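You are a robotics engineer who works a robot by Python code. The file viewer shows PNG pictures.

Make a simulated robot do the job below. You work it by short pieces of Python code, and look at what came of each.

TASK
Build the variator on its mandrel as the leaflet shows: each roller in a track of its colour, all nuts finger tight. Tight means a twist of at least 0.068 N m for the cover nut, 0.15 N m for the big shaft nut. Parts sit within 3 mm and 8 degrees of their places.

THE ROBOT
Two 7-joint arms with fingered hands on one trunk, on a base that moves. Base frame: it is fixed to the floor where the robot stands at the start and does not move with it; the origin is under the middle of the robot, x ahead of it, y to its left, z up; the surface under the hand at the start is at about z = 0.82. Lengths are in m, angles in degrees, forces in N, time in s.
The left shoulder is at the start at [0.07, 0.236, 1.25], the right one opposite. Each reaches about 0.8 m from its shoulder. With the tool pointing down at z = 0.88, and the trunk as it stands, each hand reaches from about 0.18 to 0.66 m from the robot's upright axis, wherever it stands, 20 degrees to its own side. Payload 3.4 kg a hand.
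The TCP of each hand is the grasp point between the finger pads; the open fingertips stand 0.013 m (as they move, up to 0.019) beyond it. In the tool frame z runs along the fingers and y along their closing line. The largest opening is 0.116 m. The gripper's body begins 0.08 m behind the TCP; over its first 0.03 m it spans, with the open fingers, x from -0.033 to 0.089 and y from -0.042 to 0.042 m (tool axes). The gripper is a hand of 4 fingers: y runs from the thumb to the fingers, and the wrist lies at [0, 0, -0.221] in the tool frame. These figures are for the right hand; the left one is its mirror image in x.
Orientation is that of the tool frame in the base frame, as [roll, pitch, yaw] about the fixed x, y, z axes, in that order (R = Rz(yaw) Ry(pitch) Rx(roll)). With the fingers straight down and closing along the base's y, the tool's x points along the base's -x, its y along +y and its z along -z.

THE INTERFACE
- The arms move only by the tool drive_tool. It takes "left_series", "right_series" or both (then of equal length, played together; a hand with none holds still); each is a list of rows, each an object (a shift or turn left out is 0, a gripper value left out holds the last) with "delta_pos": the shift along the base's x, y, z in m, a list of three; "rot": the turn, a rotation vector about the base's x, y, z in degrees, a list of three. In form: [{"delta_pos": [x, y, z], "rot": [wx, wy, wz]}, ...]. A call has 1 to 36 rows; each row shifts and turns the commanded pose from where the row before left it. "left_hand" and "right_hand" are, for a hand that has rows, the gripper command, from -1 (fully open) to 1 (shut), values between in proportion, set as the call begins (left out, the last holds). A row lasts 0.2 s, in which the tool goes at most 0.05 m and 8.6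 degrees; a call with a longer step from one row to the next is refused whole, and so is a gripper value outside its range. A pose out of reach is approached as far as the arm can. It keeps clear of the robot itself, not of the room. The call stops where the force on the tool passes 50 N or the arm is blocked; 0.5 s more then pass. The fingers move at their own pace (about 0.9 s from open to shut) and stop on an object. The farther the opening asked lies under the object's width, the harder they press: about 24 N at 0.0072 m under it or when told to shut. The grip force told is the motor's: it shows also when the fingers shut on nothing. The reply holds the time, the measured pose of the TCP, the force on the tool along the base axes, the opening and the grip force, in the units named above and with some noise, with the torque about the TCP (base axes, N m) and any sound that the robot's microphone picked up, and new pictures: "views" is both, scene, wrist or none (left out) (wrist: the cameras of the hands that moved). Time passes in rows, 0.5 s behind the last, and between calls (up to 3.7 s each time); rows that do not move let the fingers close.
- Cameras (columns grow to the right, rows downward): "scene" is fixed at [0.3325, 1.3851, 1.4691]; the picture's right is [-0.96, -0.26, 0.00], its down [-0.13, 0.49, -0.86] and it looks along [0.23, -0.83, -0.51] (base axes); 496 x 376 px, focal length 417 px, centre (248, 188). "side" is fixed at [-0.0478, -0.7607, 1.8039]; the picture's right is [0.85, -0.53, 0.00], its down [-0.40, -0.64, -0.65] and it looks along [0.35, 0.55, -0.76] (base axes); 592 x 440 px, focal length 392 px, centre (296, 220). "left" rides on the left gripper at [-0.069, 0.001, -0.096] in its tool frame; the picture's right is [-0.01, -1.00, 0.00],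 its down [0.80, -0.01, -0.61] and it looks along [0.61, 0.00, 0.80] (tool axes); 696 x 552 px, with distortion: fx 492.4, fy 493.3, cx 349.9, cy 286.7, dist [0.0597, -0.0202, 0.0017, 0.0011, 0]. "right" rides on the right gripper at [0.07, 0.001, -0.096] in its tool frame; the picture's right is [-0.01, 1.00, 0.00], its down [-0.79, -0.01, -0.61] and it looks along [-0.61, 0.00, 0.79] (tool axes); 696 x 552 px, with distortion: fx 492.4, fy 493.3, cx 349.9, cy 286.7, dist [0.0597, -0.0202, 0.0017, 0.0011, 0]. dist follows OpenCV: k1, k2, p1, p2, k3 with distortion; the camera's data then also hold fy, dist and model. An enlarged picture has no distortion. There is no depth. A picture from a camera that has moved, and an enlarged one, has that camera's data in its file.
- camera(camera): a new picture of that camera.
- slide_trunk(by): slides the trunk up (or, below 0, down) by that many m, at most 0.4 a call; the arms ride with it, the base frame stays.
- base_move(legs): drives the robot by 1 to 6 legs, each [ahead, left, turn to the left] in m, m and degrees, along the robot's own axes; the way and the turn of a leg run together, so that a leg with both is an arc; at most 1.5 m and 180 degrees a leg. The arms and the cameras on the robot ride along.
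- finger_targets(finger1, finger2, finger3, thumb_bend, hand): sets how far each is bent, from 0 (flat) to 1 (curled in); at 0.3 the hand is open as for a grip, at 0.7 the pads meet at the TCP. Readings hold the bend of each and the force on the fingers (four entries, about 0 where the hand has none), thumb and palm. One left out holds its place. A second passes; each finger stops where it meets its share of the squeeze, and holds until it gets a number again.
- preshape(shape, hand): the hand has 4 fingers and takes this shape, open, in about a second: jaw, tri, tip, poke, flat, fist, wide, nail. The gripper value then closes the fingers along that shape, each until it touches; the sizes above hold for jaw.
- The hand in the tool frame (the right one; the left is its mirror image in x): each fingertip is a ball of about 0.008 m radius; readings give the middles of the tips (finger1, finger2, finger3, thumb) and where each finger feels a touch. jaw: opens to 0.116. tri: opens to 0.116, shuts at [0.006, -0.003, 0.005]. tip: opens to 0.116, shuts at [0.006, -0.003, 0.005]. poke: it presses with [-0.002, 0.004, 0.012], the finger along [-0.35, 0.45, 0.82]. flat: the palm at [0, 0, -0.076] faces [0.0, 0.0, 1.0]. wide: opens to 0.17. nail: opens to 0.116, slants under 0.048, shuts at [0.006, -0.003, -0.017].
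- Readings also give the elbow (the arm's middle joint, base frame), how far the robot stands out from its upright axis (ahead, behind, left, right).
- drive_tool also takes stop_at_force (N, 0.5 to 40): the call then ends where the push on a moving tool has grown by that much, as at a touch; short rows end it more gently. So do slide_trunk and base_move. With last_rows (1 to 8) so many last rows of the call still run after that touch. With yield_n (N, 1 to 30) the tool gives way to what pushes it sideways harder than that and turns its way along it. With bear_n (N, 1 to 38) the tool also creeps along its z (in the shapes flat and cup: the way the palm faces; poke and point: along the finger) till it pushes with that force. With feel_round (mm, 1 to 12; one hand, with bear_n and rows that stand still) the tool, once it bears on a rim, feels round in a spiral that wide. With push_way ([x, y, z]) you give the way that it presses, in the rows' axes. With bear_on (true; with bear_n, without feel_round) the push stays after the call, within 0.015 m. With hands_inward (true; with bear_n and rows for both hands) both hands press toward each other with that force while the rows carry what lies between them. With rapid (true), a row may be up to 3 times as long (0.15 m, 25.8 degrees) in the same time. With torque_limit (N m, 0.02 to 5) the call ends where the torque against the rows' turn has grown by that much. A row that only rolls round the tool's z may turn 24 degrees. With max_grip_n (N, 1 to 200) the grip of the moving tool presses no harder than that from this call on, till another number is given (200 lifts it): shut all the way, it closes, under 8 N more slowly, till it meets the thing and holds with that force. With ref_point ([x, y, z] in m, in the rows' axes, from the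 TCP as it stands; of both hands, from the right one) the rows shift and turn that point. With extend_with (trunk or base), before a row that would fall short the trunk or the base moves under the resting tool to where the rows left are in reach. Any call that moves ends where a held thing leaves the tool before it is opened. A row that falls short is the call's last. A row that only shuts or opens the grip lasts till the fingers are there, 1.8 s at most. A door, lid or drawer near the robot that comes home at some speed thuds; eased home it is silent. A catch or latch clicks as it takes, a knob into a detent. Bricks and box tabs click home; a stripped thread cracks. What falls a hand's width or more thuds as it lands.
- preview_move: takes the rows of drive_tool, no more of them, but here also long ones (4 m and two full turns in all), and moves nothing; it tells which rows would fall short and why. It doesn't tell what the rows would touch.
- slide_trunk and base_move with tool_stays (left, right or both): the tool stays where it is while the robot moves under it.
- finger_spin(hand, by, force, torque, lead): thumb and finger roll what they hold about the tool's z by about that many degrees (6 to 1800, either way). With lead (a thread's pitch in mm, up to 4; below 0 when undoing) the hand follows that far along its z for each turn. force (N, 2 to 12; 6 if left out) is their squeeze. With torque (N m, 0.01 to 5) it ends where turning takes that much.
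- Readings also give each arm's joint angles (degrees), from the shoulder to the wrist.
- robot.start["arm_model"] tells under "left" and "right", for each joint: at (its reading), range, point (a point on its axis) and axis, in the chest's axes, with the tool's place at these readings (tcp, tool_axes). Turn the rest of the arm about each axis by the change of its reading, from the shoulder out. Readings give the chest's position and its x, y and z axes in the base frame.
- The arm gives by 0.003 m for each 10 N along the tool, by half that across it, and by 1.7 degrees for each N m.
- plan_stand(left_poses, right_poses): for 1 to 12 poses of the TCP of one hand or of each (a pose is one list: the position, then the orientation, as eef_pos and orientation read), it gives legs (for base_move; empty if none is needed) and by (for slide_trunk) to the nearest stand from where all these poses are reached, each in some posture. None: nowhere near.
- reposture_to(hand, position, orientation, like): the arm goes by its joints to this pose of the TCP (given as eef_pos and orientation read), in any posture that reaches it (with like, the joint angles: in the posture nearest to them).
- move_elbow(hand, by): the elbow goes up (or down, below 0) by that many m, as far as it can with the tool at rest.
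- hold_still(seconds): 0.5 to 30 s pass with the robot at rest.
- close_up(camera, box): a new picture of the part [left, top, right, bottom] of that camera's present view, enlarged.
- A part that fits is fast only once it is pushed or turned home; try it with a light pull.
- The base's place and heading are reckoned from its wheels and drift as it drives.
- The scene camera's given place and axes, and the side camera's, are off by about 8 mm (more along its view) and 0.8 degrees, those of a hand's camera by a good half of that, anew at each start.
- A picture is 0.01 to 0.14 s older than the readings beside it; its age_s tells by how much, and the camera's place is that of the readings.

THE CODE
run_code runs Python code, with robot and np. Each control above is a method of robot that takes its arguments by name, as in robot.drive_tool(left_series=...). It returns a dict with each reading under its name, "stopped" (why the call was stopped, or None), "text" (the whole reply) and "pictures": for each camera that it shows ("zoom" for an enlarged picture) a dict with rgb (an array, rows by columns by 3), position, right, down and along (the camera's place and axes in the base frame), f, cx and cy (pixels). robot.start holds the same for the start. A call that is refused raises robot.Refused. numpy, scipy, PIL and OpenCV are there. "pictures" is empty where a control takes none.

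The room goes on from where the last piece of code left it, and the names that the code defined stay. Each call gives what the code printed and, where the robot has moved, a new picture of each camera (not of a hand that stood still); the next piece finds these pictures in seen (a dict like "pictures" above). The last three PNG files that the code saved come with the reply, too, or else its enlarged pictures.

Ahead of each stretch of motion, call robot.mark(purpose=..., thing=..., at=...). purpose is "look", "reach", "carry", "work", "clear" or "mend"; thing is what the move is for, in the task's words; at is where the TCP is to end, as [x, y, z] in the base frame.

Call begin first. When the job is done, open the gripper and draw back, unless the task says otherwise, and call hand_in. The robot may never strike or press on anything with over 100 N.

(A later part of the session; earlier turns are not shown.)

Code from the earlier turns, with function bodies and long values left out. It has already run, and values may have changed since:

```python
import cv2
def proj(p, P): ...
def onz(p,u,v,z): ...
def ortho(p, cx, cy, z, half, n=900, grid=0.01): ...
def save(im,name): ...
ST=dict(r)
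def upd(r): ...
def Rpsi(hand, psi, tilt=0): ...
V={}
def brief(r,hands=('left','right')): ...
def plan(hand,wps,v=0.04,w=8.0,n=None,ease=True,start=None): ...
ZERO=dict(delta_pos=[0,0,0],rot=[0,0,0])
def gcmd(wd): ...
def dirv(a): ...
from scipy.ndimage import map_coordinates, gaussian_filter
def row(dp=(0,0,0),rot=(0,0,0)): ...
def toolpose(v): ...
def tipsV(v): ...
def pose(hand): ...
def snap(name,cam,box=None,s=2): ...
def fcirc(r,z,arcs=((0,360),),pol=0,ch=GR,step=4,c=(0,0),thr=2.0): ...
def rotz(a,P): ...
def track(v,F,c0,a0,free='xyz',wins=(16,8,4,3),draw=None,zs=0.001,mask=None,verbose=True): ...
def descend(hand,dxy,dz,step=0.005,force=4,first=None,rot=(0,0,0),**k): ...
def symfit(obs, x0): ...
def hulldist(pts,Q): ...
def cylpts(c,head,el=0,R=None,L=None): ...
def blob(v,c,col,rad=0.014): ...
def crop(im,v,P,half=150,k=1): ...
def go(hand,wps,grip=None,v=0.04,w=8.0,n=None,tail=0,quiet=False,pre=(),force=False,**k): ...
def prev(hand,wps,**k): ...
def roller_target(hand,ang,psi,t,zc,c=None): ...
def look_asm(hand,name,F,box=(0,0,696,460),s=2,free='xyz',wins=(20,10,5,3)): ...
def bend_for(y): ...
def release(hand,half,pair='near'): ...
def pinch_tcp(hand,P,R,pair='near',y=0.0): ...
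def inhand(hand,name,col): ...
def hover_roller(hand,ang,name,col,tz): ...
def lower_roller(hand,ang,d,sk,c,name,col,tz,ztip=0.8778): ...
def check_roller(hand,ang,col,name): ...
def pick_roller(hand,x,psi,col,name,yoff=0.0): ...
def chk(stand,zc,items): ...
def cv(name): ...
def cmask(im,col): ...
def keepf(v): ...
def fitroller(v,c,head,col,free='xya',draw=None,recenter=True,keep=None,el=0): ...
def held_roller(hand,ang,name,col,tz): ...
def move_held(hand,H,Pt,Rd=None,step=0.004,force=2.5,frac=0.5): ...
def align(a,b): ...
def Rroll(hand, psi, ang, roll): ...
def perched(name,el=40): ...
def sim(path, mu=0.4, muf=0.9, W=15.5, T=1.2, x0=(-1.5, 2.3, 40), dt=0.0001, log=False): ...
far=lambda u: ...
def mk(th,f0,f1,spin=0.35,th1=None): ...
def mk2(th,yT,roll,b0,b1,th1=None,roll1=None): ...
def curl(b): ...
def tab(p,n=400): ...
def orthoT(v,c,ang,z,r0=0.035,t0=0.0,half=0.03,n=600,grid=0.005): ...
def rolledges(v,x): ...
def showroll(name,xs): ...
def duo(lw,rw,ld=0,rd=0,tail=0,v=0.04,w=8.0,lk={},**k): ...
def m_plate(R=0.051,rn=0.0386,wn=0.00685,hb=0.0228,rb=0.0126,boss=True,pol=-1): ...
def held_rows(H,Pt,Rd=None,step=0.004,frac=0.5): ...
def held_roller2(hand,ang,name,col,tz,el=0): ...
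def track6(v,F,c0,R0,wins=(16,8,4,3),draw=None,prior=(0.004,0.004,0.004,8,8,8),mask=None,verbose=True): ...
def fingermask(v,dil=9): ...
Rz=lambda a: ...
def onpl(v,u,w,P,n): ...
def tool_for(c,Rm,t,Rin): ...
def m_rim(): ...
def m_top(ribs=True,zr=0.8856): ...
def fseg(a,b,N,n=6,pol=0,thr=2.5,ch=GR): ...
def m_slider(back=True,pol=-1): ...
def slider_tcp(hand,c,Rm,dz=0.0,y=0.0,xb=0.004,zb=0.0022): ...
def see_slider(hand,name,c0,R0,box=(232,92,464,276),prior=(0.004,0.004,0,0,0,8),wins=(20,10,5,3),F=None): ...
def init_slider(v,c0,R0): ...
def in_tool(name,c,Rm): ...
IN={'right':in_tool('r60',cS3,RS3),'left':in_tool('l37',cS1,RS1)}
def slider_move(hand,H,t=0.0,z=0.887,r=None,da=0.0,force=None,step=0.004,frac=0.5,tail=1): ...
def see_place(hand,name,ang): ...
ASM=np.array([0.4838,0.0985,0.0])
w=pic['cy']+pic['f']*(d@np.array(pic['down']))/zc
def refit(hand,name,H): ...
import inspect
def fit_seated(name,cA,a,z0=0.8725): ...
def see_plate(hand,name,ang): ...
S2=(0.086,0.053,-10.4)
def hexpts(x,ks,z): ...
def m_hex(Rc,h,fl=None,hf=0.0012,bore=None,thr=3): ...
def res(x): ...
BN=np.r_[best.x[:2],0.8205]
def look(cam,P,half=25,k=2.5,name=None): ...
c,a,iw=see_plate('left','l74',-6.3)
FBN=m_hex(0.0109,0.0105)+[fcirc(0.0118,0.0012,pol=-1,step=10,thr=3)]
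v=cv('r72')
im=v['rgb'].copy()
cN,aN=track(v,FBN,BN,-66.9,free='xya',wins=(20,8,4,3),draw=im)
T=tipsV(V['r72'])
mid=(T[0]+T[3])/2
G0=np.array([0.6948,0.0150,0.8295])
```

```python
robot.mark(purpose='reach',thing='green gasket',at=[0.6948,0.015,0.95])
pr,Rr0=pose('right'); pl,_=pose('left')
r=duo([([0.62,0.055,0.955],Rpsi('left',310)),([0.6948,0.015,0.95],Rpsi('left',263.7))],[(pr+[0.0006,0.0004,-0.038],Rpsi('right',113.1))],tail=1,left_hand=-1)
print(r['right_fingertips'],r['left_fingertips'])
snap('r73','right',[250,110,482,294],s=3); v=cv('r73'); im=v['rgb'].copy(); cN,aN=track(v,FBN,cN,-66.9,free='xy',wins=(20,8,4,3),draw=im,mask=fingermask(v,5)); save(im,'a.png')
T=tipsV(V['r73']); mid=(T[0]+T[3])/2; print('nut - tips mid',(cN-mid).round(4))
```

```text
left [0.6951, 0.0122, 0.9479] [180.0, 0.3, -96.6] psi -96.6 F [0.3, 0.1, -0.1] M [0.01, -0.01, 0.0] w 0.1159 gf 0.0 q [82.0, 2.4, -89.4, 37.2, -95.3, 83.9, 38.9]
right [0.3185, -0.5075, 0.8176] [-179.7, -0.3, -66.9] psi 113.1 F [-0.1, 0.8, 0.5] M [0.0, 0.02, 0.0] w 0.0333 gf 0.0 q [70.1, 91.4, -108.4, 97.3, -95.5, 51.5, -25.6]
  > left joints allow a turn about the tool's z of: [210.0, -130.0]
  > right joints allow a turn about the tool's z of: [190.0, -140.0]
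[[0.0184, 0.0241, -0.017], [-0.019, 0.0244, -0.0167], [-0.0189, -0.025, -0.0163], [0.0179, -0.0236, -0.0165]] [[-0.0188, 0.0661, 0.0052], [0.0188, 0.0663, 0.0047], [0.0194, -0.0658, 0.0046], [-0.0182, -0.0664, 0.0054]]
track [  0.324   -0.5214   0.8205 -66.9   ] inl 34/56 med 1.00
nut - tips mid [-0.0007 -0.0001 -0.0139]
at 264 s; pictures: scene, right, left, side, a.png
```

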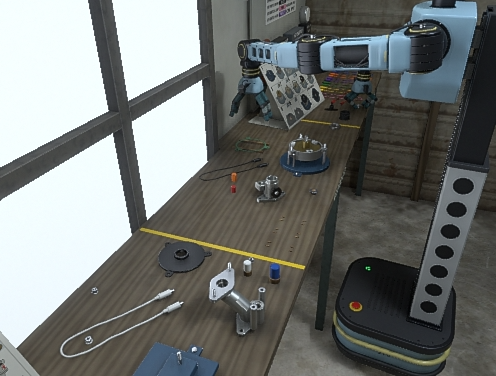

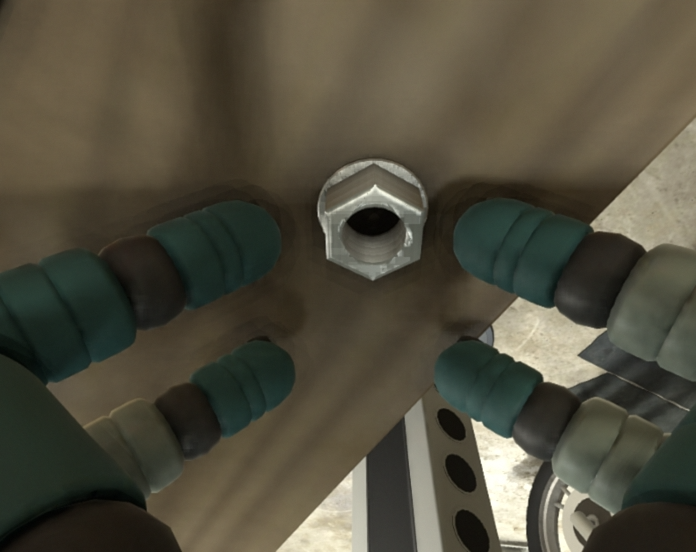

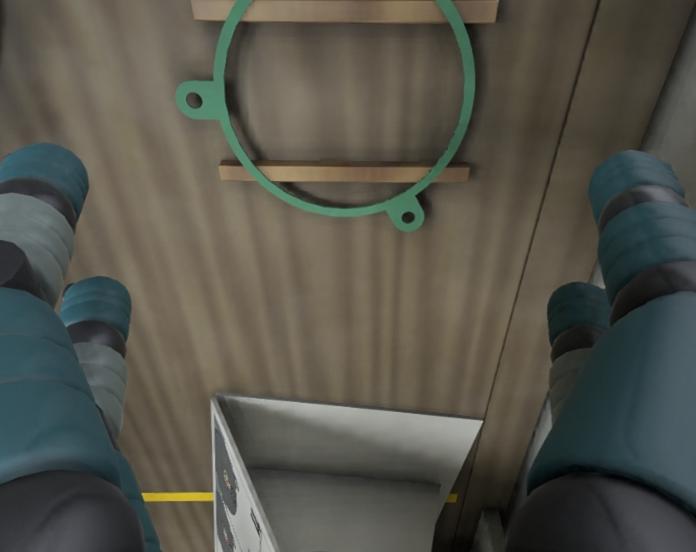

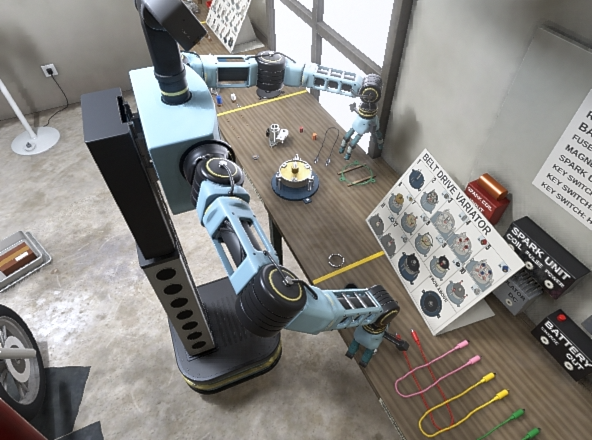

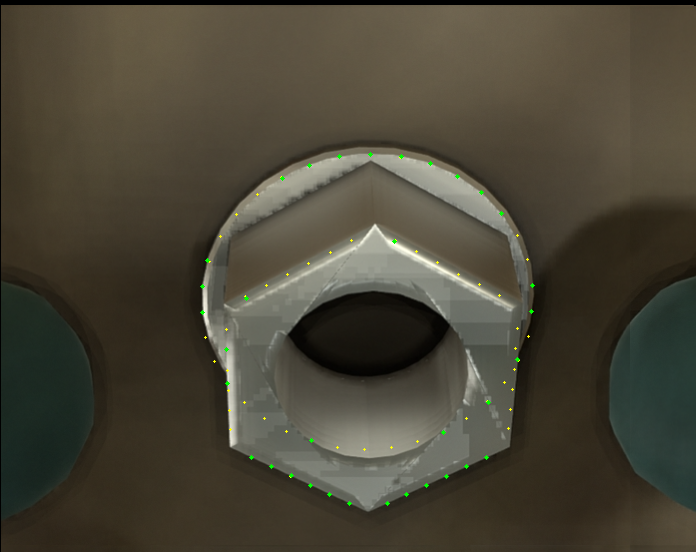

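```python
robot.mark(purpose='reach',thing='big flange nut',at=[0.318,-0.505,0.812])
r=descend('right',(-0.0008,-0.0003),-0.008,step=0.002,force=2.5); print(r['right_fingertips'])
r=upd(robot.drive_tool(right_series=[ZERO],right_hand=1,max_grip_n=6,bear_n=3)); brief(r,('right',)); print(r['right_fingertips'],r['right_finger forces'],r['right_bend'])
snap('r74','right',[250,130,482,314],s=3); save(V['r74']['rgb'],'a.png')
```

```text
STOPPED: stopped in row 4 (right hand): the force on the tool changed by as much as was asked; the commanded pose now lies on the row's line, as far along as the tool got
right [0.3183, -0.5075, 0.8127] [-179.7, -0.3, -66.9] psi 113.1 F [-0.5, 0.9, 0.7] M [0.0, -0.01, 0.0] w 0.0334 gf 0.0 q [69.5, 90.8, -108.7, 96.5, -95.3, 50.6, -25.8]
  > right joints allow a turn about the tool's z of: [190.0, -140.0]
  > stopped in row 4 (right hand): the force on the tool changed by as much as was asked; the commanded pose now lies on the row's line, as far along as the tool got
[0.1, 0.1, 0.2, 0.0, 0.0, 0.1]
[[0.0184, 0.0241, -0.017], [-0.0195, 0.0249, -0.0173], [-0.0189, -0.025, -0.0163], [0.0179, -0.0236, -0.0165]]
right [0.3165, -0.5072, 0.8113] [-179.7, -0.3, -66.9] psi 113.1 F [-0.1, 1.8, 1.7] M [-0.04, 0.0, -0.03] w 0.0103 gf 5.7 q [69.3, 90.7, -108.8, 96.4, -95.3, 50.2, -25.8]
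  > right_touch: [[0.0178, 0.01, -0.0169], -, -, [0.0176, -0.0101, -0.017]]
  > right joints allow a turn about the tool's z of: [190.0, -140.0]
[[0.0196, 0.0164, -0.0187], [-0.0187, 0.0057, -0.0188], [-0.0184, -0.0063, -0.0181], [0.0186, -0.0148, -0.0179]] [5.9, 0.1, 0.1, 0.0, 5.5, 0.0] [0.71, 0.76, 0.76, 0.48]
at 267 s; pictures: scene, right, side, a.png
```

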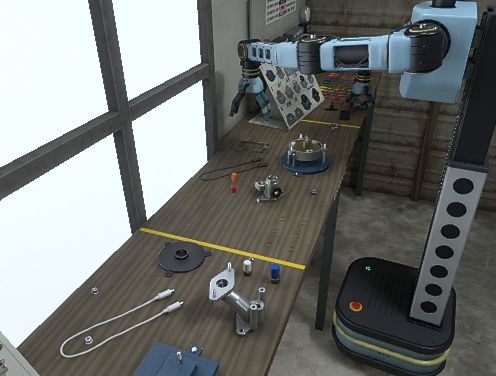

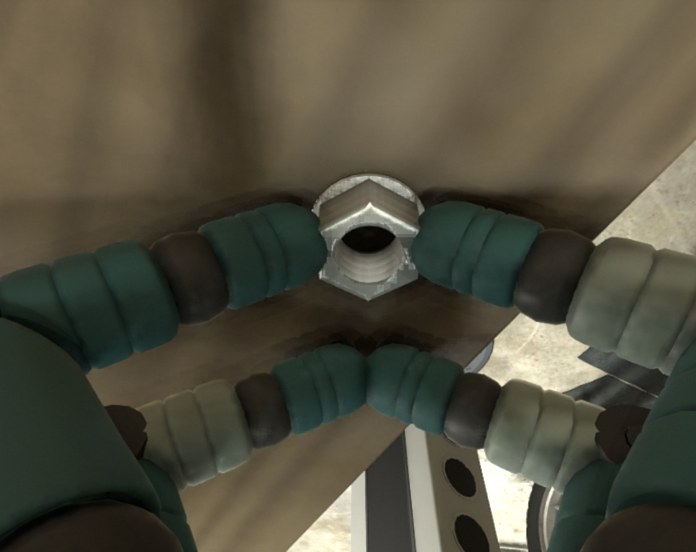

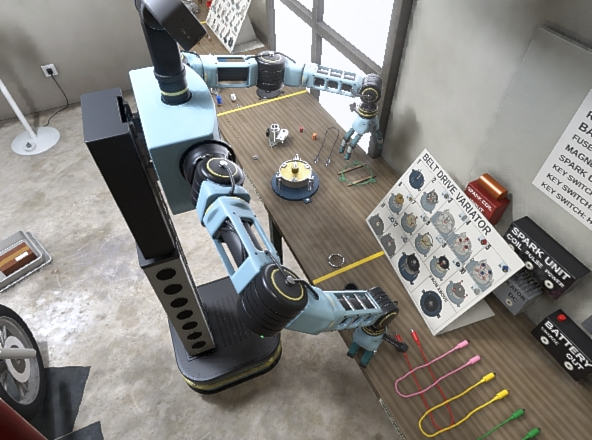

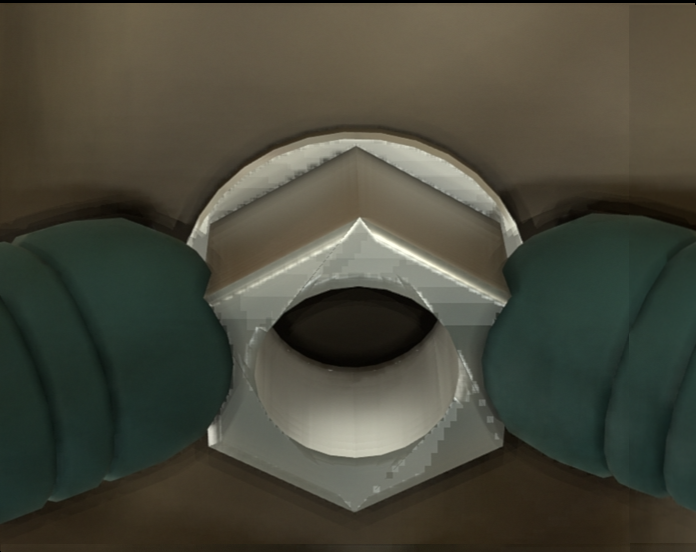

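```python
GR=(-0.5,1.0,-0.5)
def m_gasket(Ro=0.0562,Ri=0.0524,rh=0.0034,re=0.008):
    F=[fcirc(Ro,0,arcs=[(12+120*k,108+120*k) for k in range(3)],pol=-1,ch=GR,step=3,thr=2),fcirc(Ri,0,pol=1,ch=GR,step=4,thr=2)]
    for k in range(3):
        cc=tuple(0.065*dirv(120*k)[:2]); F+=[fcirc(rh,0,c=cc,pol=1,ch=GR,step=20,thr=2),fcirc(re,0,arcs=[(120*k-90,120*k+90)],c=cc,pol=-1,ch=GR,step=12,thr=2)]
    return F
FG=m_gasket()
snap('l75','left',[130,0,522,276],s=3); v=cv('l75'); im=v['rgb'].copy()
cG,aG=track(v,FG,G0,173.7,free='xyza',wins=(20,10,4,3),draw=im,zs=0.002); save(im,'a.png')
T=tipsV(V['l75']); print(T.round(4),T.mean(0)); print(toolpose(V['l75'])[0],pose('left')[0])
save(ortho(v,cG[0],cG[1],cG[2],0.08,n=960,grid=0.005),'b.png')
```

```text
track [  0.6957   0.0147   0.8283 173.6968] inl 127/140 med 0.49
[[ 0.6324  0.0389  0.9442]
 [ 0.628   0.0016  0.9445]
 [ 0.7592 -0.0138  0.9444]
 [ 0.764   0.0235  0.9437]] [0.6959 0.0126 0.9442]
[0.696  0.0128 0.9492] [0.6959 0.013  0.9482]
at 267 s; pictures: a.png, b.png
```

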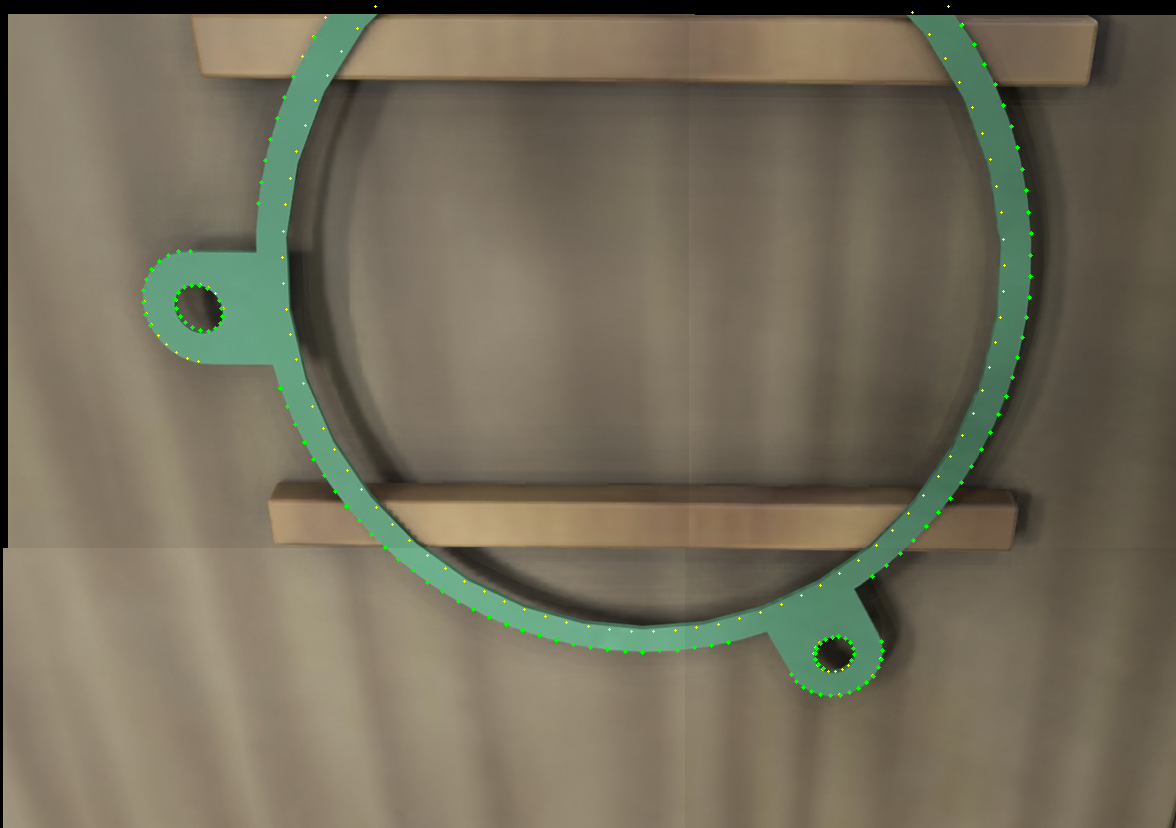

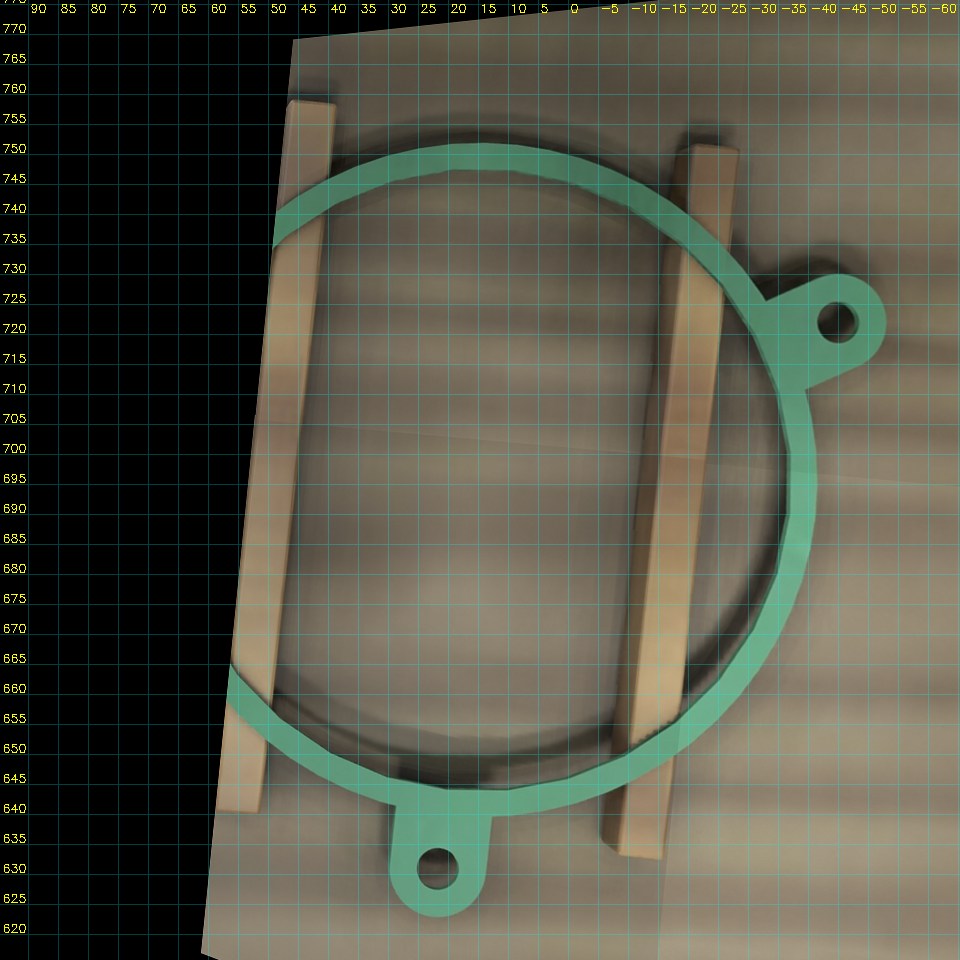

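```python
robot.mark(purpose='carry',thing='big flange nut',at=[0.42,-0.43,0.975])
pr,Rr0=pose('right')
rows=[row((0,0,0.008))]*3+plan('right',[(pr+[0.012,0.008,0.08],None),([0.42,-0.43,0.975],None)],start=(pr+[0,0,0.024],Rr0),v=0.035)
print(robot.preview_move(right_series=rows)['text'][:80])
r=upd(robot.drive_tool(right_series=rows)); brief(r,('right',)); print(r['right_fingertips'],r['right_finger forces'])
if not r['stopped']:
    robot.mark(purpose='reach',thing='green gasket',at=[0.6957,0.0147,0.878])
    r=upd(robot.slide_trunk(by=-0.07)); brief(r)
    snap('l76','left',[0,0,696,414],s=2); v=cv('l76'); im=v['rgb'].copy(); FG=m_gasket(Ri=0.0518,rh=0.0035)
    cG,aG=track(v,FG,cG,173.7,free='xyza',wins=(20,10,4,3),draw=im,zs=0.002,mask=fingermask(v,5)); save(im,'a.png'); print(tipsV(V['l76']).mean(0))
snap('r75','right',[250,130,482,314],s=3); save(V['r75']['rgb'],'b.png')
```

```text
every row is in reach
right fingertips at the last pose, as now bent (base frame
right [0.4219, -0.4317, 0.9736] [-179.8, -0.3, -66.9] psi 113.1 F [0.4, 0.3, 0.0] M [-0.02, 0.0, -0.01] w 0.01 gf 6.0 q [79.8, 84.5, -87.6, 107.0, -93.7, 82.5, -10.5]
  > right_touch: [[0.0184, 0.0101, -0.0191], -, -, [0.0174, -0.0087, -0.0181]]
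  > right joints allow a turn about the tool's z of: [180.0, -160.0]
[[0.0196, 0.0164, -0.0187], [-0.0187, 0.0057, -0.0188], [-0.0184, -0.0063, -0.0181], [0.0186, -0.0148, -0.0179]] [4.7, 0.0, 0.0, 0.0, 4.7, 0.0]
left [0.6944, 0.0121, 0.8796] [180.0, 0.2, -96.5] psi -96.5 F [0.0, -0.1, -0.1] M [-0.02, 0.04, -0.02] w 0.1159 gf 0.1 q [81.6, 2.4, -88.3, 37.2, -96.3, 84.2, 38.9]
right [0.4215, -0.4317, 0.9051] [-179.7, -0.3, -66.9] psi 113.1 F [-0.3, 0.4, 0.7] M [0.0, 0.03, -0.01] w 0.01 gf 6.2 q [80.2, 84.5, -88.2, 107.0, -93.6, 82.3, -10.6]
  > right_touch: [[0.0189, 0.0101, -0.0188], -, -, [0.0177, -0.0086, -0.0176]]
track [  0.6957   0.015    0.8283 173.6998] inl 3/3 med 0.05
[0.6958 0.0123 0.8756]
at 271 s; pictures: scene, right, left, side, a.png, b.png
```

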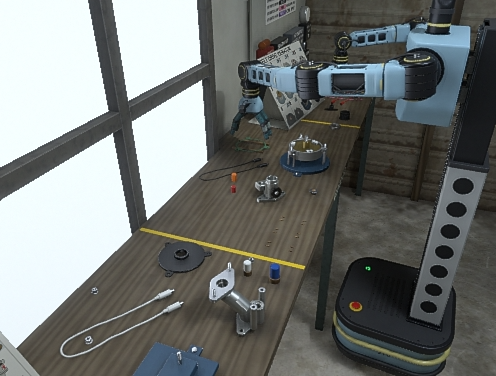

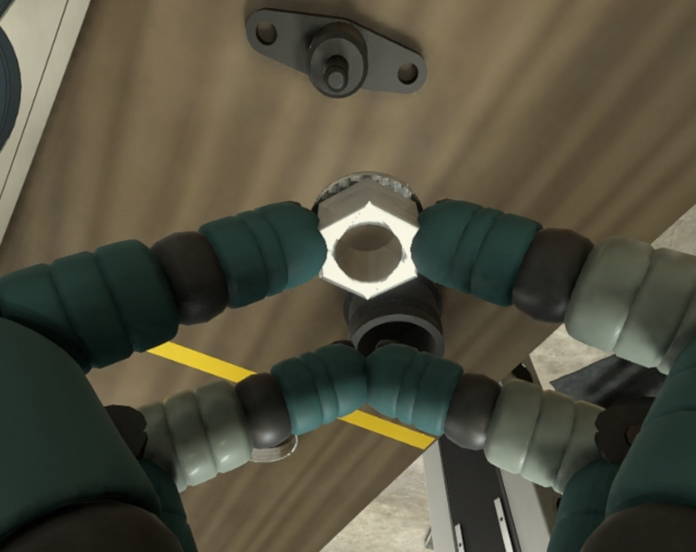

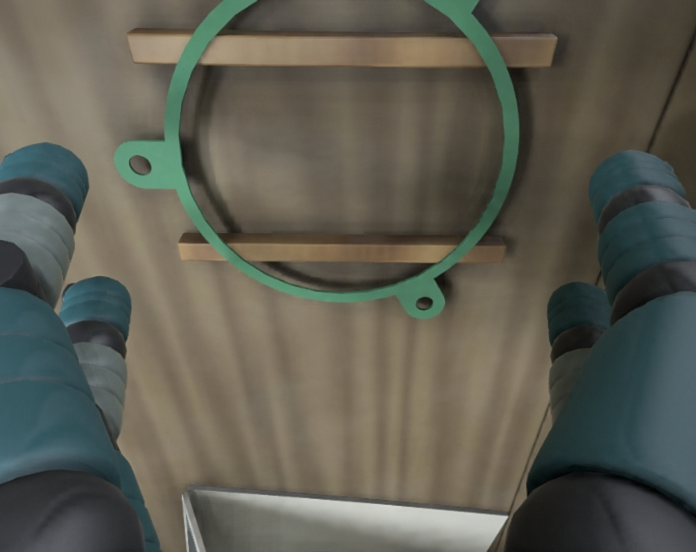

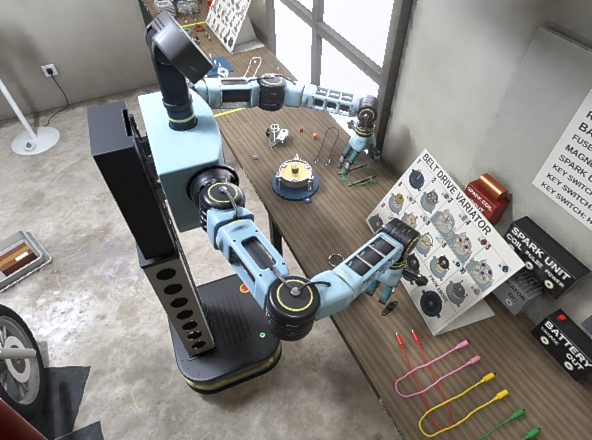

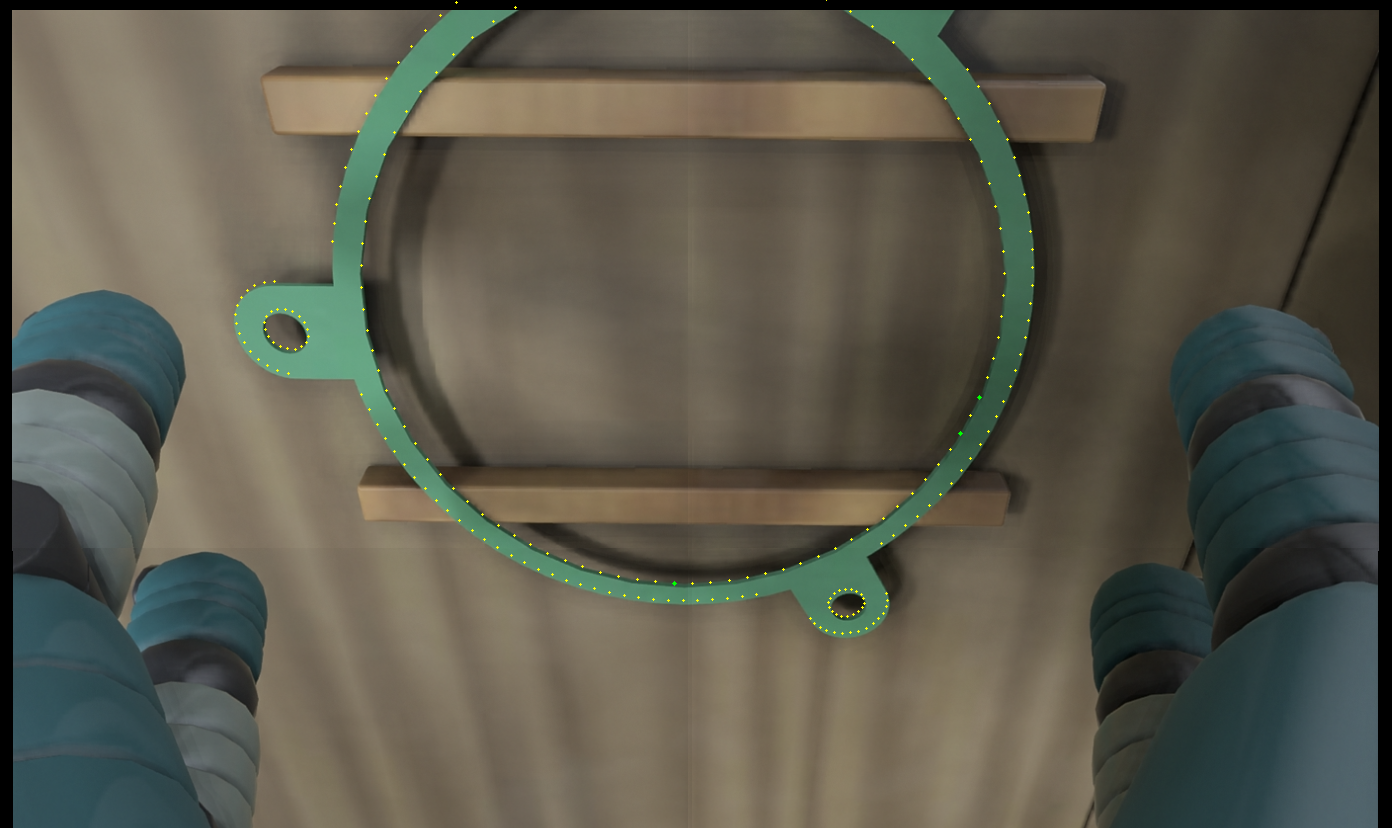

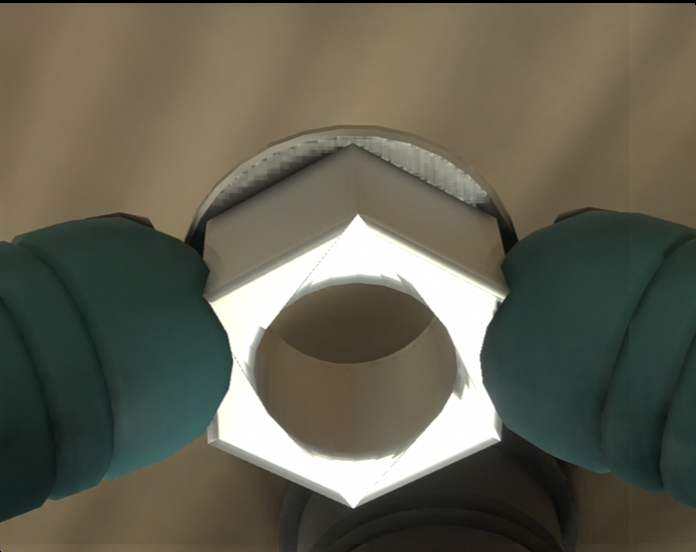

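```python
def fm2(v,k=5):
    im=gaussian_filter(v['rgb'].astype(np.float32),(1,1,0)); r_,g_,b_=im[...,0],im[...,1],im[...,2]
    m=((b_>r_+8)&(b_>g_-0.12*(g_+10)))
    m=cv2.morphologyEx(m.astype(np.uint8),cv2.MORPH_OPEN,np.ones((5,5),np.uint8))
    return cv2.dilate(m,np.ones((k,k),np.uint8))>0
v=cv('l76'); im=v['rgb'].copy(); cG,aG=track(v,FG,cG,173.7,free='xyza',wins=(20,10,4,3),draw=im,zs=0.002,mask=fm2(v,5))
robot.mark(purpose='reach',thing='green gasket',at=[float(cG[0]),float(cG[1]),0.835])
pl,_=pose('left'); d=cG-tipsV(V['l76']).mean(0); print(d)
r=go('left',[(pl+[d[0],d[1],-0.02],Rpsi('left',aG+90)),([pl[0]+d[0],pl[1]+d[1],0.8385],None)],v=0.015,tail=1)
snap('l77','left',[0,0,696,414],s=2); v=cv('l77'); im=v['rgb'].copy()
cG,aG=track(v,FG,cG,aG,free='xyza',wins=(20,10,4,3),draw=im,zs=0.002,mask=fm2(v,5)); save(im,'a.png'); print(cG-tipsV(V['l77']).mean(0))
```

```text
track [  0.6958   0.0147   0.829  173.662 ] inl 144/193 med 0.43
[ 0.0001  0.0024 -0.0466]
left [0.6967, 0.0155, 0.8374] [179.9, 0.3, -96.6] psi -96.6 F [-0.2, 0.4, 0.4] M [0.01, 0.0, 0.02] w 0.1159 gf 0.1 q [77.6, -0.8, -89.3, 30.1, -97.2, 79.9, 35.4]
  > right_touch: [[0.0192, 0.0103, -0.0181], -, -, [0.0185, -0.01, -0.0182]]
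  > left joints allow a turn about the tool's z of: [200.0, -130.0]
track [  0.6965   0.0147   0.8287 173.7711] inl 188/207 med 0.43
[-0.0007 -0.0005 -0.004 ]
at 272 s; pictures: scene, left, side, a.png
```

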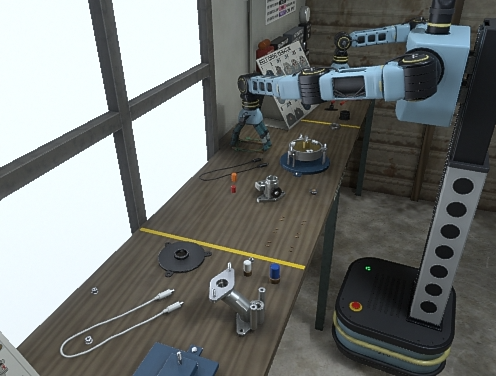

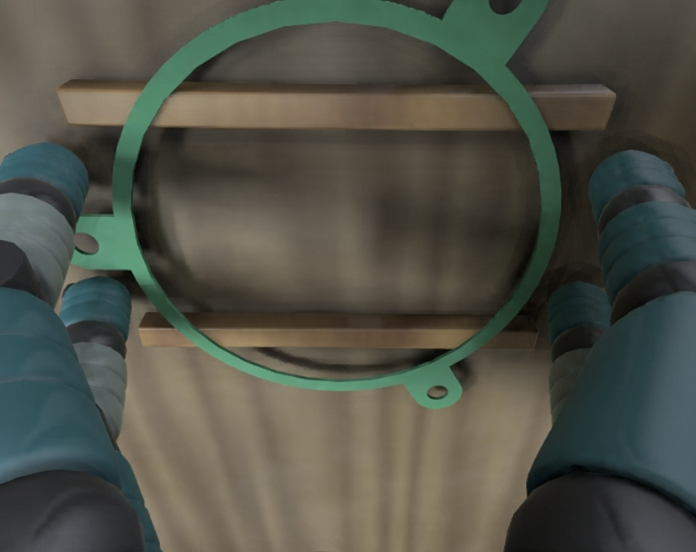

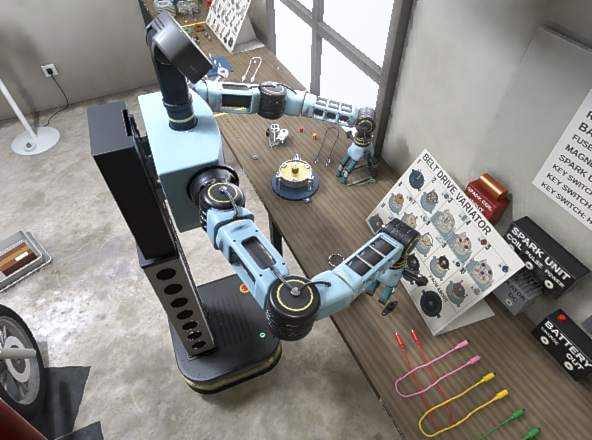

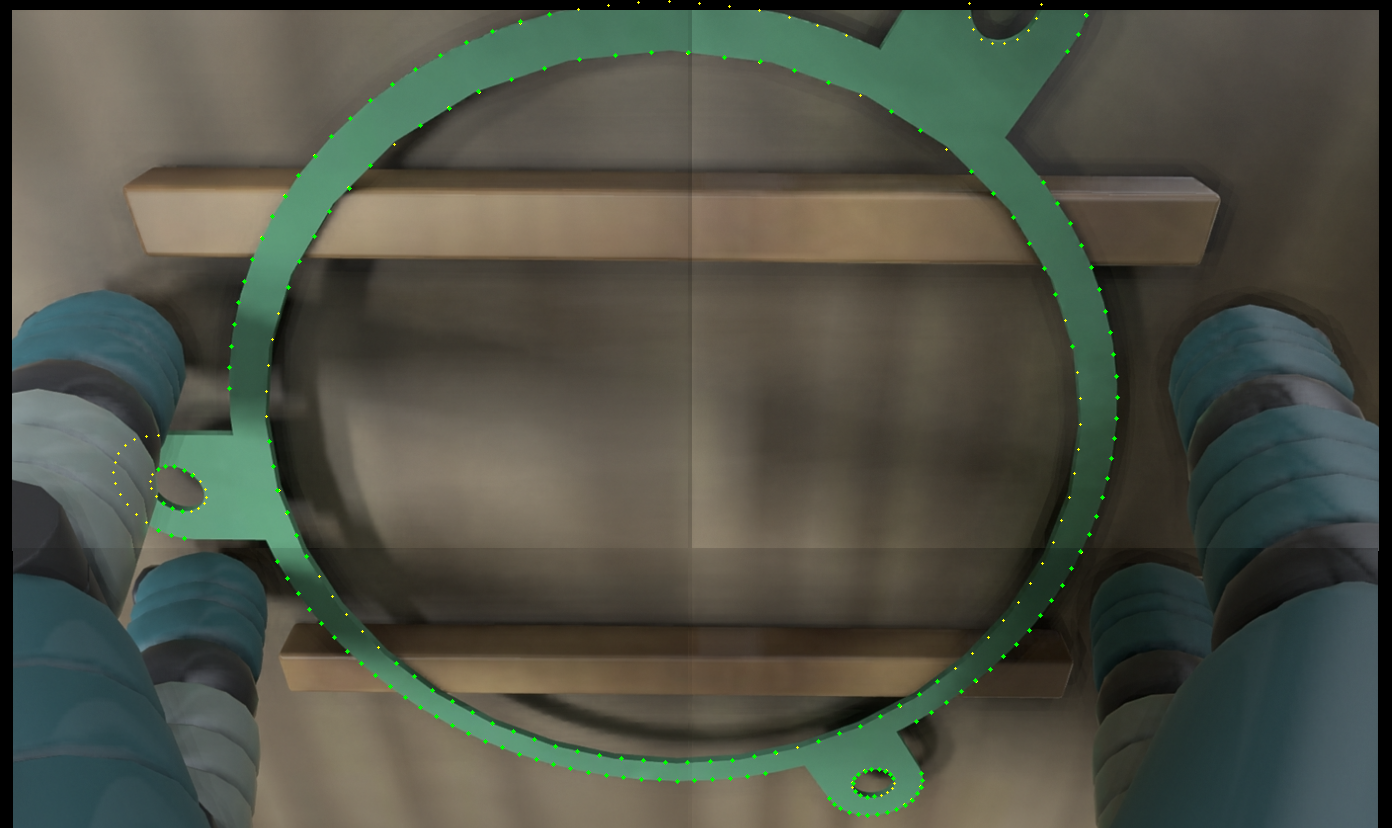

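```python
r=descend('left',(-0.0007,-0.0005),-0.0035,step=0.002,force=2)
r=upd(robot.drive_tool(left_series=[ZERO],left_hand=gcmd(0.094),max_grip_n=6)); brief(r,('left',)); print(r['left_fingertips'],r['left_finger forces'],r['left_bend'])
snap('l78','left',[0,0,696,414],s=2); v=cv('l78'); im=v['rgb'].copy()
cG,RG=track6(v,FG,cG,Rz(aG),prior=(0.003,0.003,0.003,3,3,3),wins=(20,10,4,3),draw=im,mask=fm2(v,5)); save(im,'a.png'); print(cG-tipsV(V['l78']).mean(0))
```

```text
left [0.6948, 0.015, 0.8338] [180.0, 0.3, -96.5] psi -96.5 F [-1.0, -0.5, -0.3] M [-0.02, -0.02, 0.0] w 0.1159 gf 0.0 q [77.3, -0.7, -89.5, 30.5, -97.3, 79.5, 35.7]
  > right_touch: [[0.0188, 0.0095, -0.0172], -, -, [0.0173, -0.0089, -0.0179]]
  > left joints allow a turn about the tool's z of: [200.0, -130.0]
[0.0, 0.0, 0.1, 0.1, 0.0, 0.0]
left [0.6948, 0.015, 0.8337] [180.0, 0.3, -96.5] psi -96.5 F [-1.0, 0.3, 0.2] M [0.04, -0.02, 0.04] w 0.1018 gf 6.1 q [77.3, -0.7, -89.5, 30.4, -97.3, 79.5, 35.7]
  > left_touch: [[-0.017, 0.0526, 0.0054], [0.017, 0.0527, 0.0047], [0.0172, -0.0523, 0.0047], [-0.0169, -0.0522, 0.0047]]
  > right_touch: [[0.0185, 0.0095, -0.018], -, -, [0.0172, -0.0094, -0.017]]
  > left joints allow a turn about the tool's z of: [200.0, -130.0]
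[[-0.0191, 0.0576, 0.006], [0.019, 0.0593, 0.005], [0.0193, -0.0583, 0.0048], [-0.0186, -0.0574, 0.0043]] [5.7, 5.4, 5.3, 0.0, 5.6, 0.0] [0.35, 0.35, 0.36, 0.36]
track6 [0.695  0.0146 0.8289] ang 173.7 lean(x,y) -0.1 -0.4 inl 163/178 med 0.42
[-0.0002 -0.0006 -0.0005]
at 274 s; pictures: scene, left, side, a.png
```

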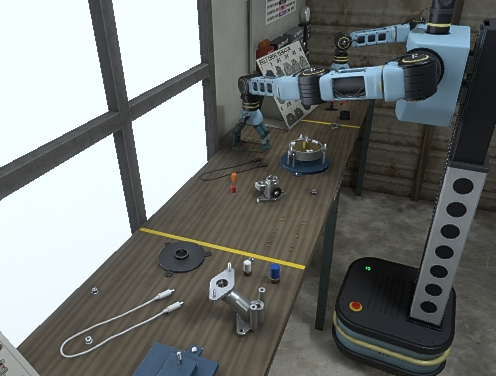

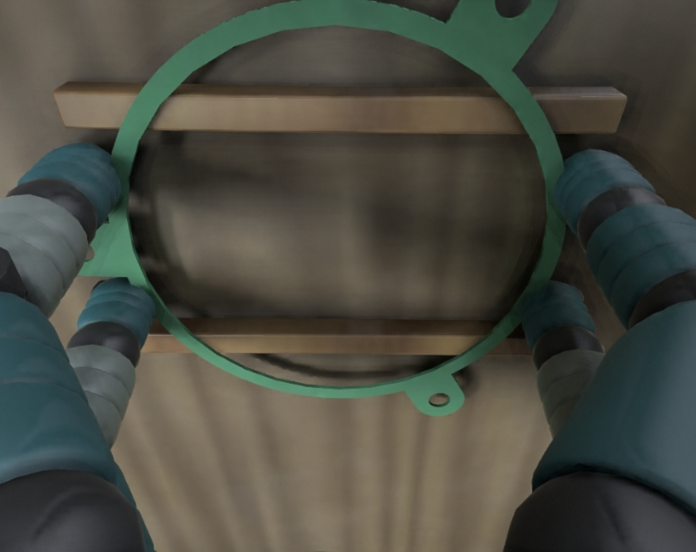

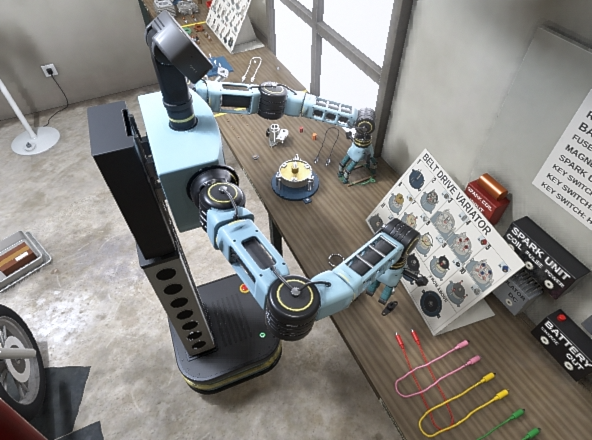

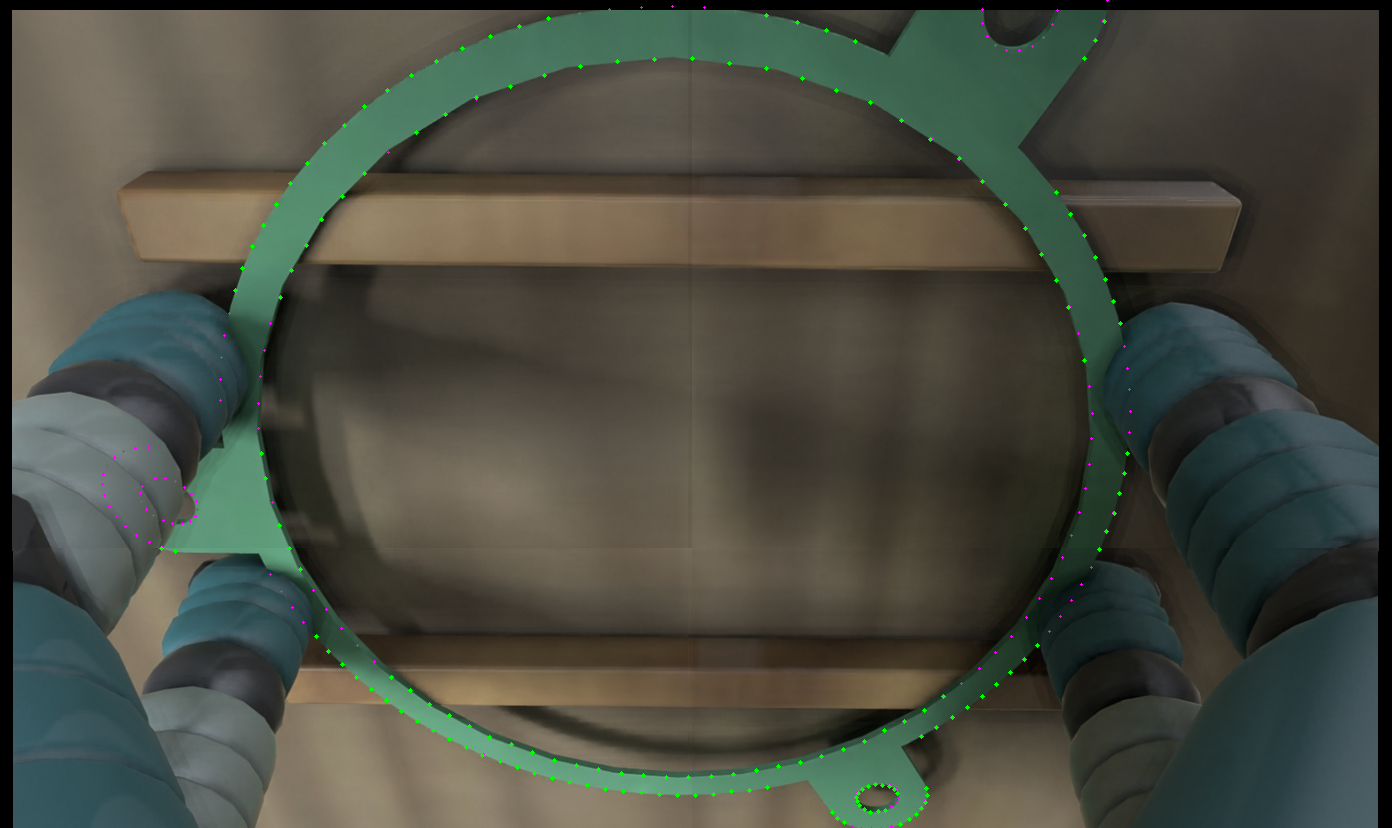

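```python
IN['left']=in_tool('l78',cG,RG)
Pl,Rl=tool_for(ASM+[0,0,0.914],Rz(174.2),*IN['left']); pl,_=pose('left'); print(Pl)
robot.mark(purpose='carry',thing='green gasket',at=[float(x) for x in Pl])
r=go('left',[(pl+[0,0,0.015],None),(pl+[-0.01,0.003,0.075],None),([0.61,0.05,0.955],Rl),(Pl+[0.01,-0.004,0.032],Rl),(Pl,Rl)],v=0.03,tail=1)
def see_gasket(name):
    snap(name,'left',[0,0,696,460],s=2); v=cv(name); im=v['rgb'].copy(); p,R=toolpose(V[name]); mk=fm2(v,5)
    cg,Rg=track6(v,FG,p+R.apply(IN['left'][0]),R*IN['left'][1],prior=(0.003,0.003,0.003,3,3,3),wins=(12,6,3),draw=im,mask=mk); IN['left']=in_tool(name,cg,Rg)
    return v,im,dict(P=cg,Rm=Rg,p=p,R=R)
v,im,HG=see_gasket('l79'); save(im,'a.png')
```

```text
[0.4843 0.0992 0.9195]
left [0.4832, 0.0969, 0.9194] [179.9, -0.3, -95.8] psi -95.8 F [-0.8, -0.7, -0.1] M [0.03, 0.0, 0.02] w 0.1013 gf 5.9 q [82.6, 44.2, -88.8, 121.3, -96.5, 89.0, 81.5]
  > left_touch: [[-0.0169, 0.0522, 0.0046], [0.0172, 0.0528, 0.0054], [0.0173, -0.0523, 0.0046], [-0.0175, -0.0523, 0.0048]]
  > right_touch: [[0.0193, 0.01, -0.0174], -, -, [0.0174, -0.0101, -0.0178]]
  > left joints allow a turn about the tool's z of: [250.0, -90.0]
track6 [0.4833 0.097  0.9139] ang 174.3 lean(x,y) -0.3 0.0 inl 127/144 med 0.41
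at 278 s; pictures: scene, left, side, a.png
```

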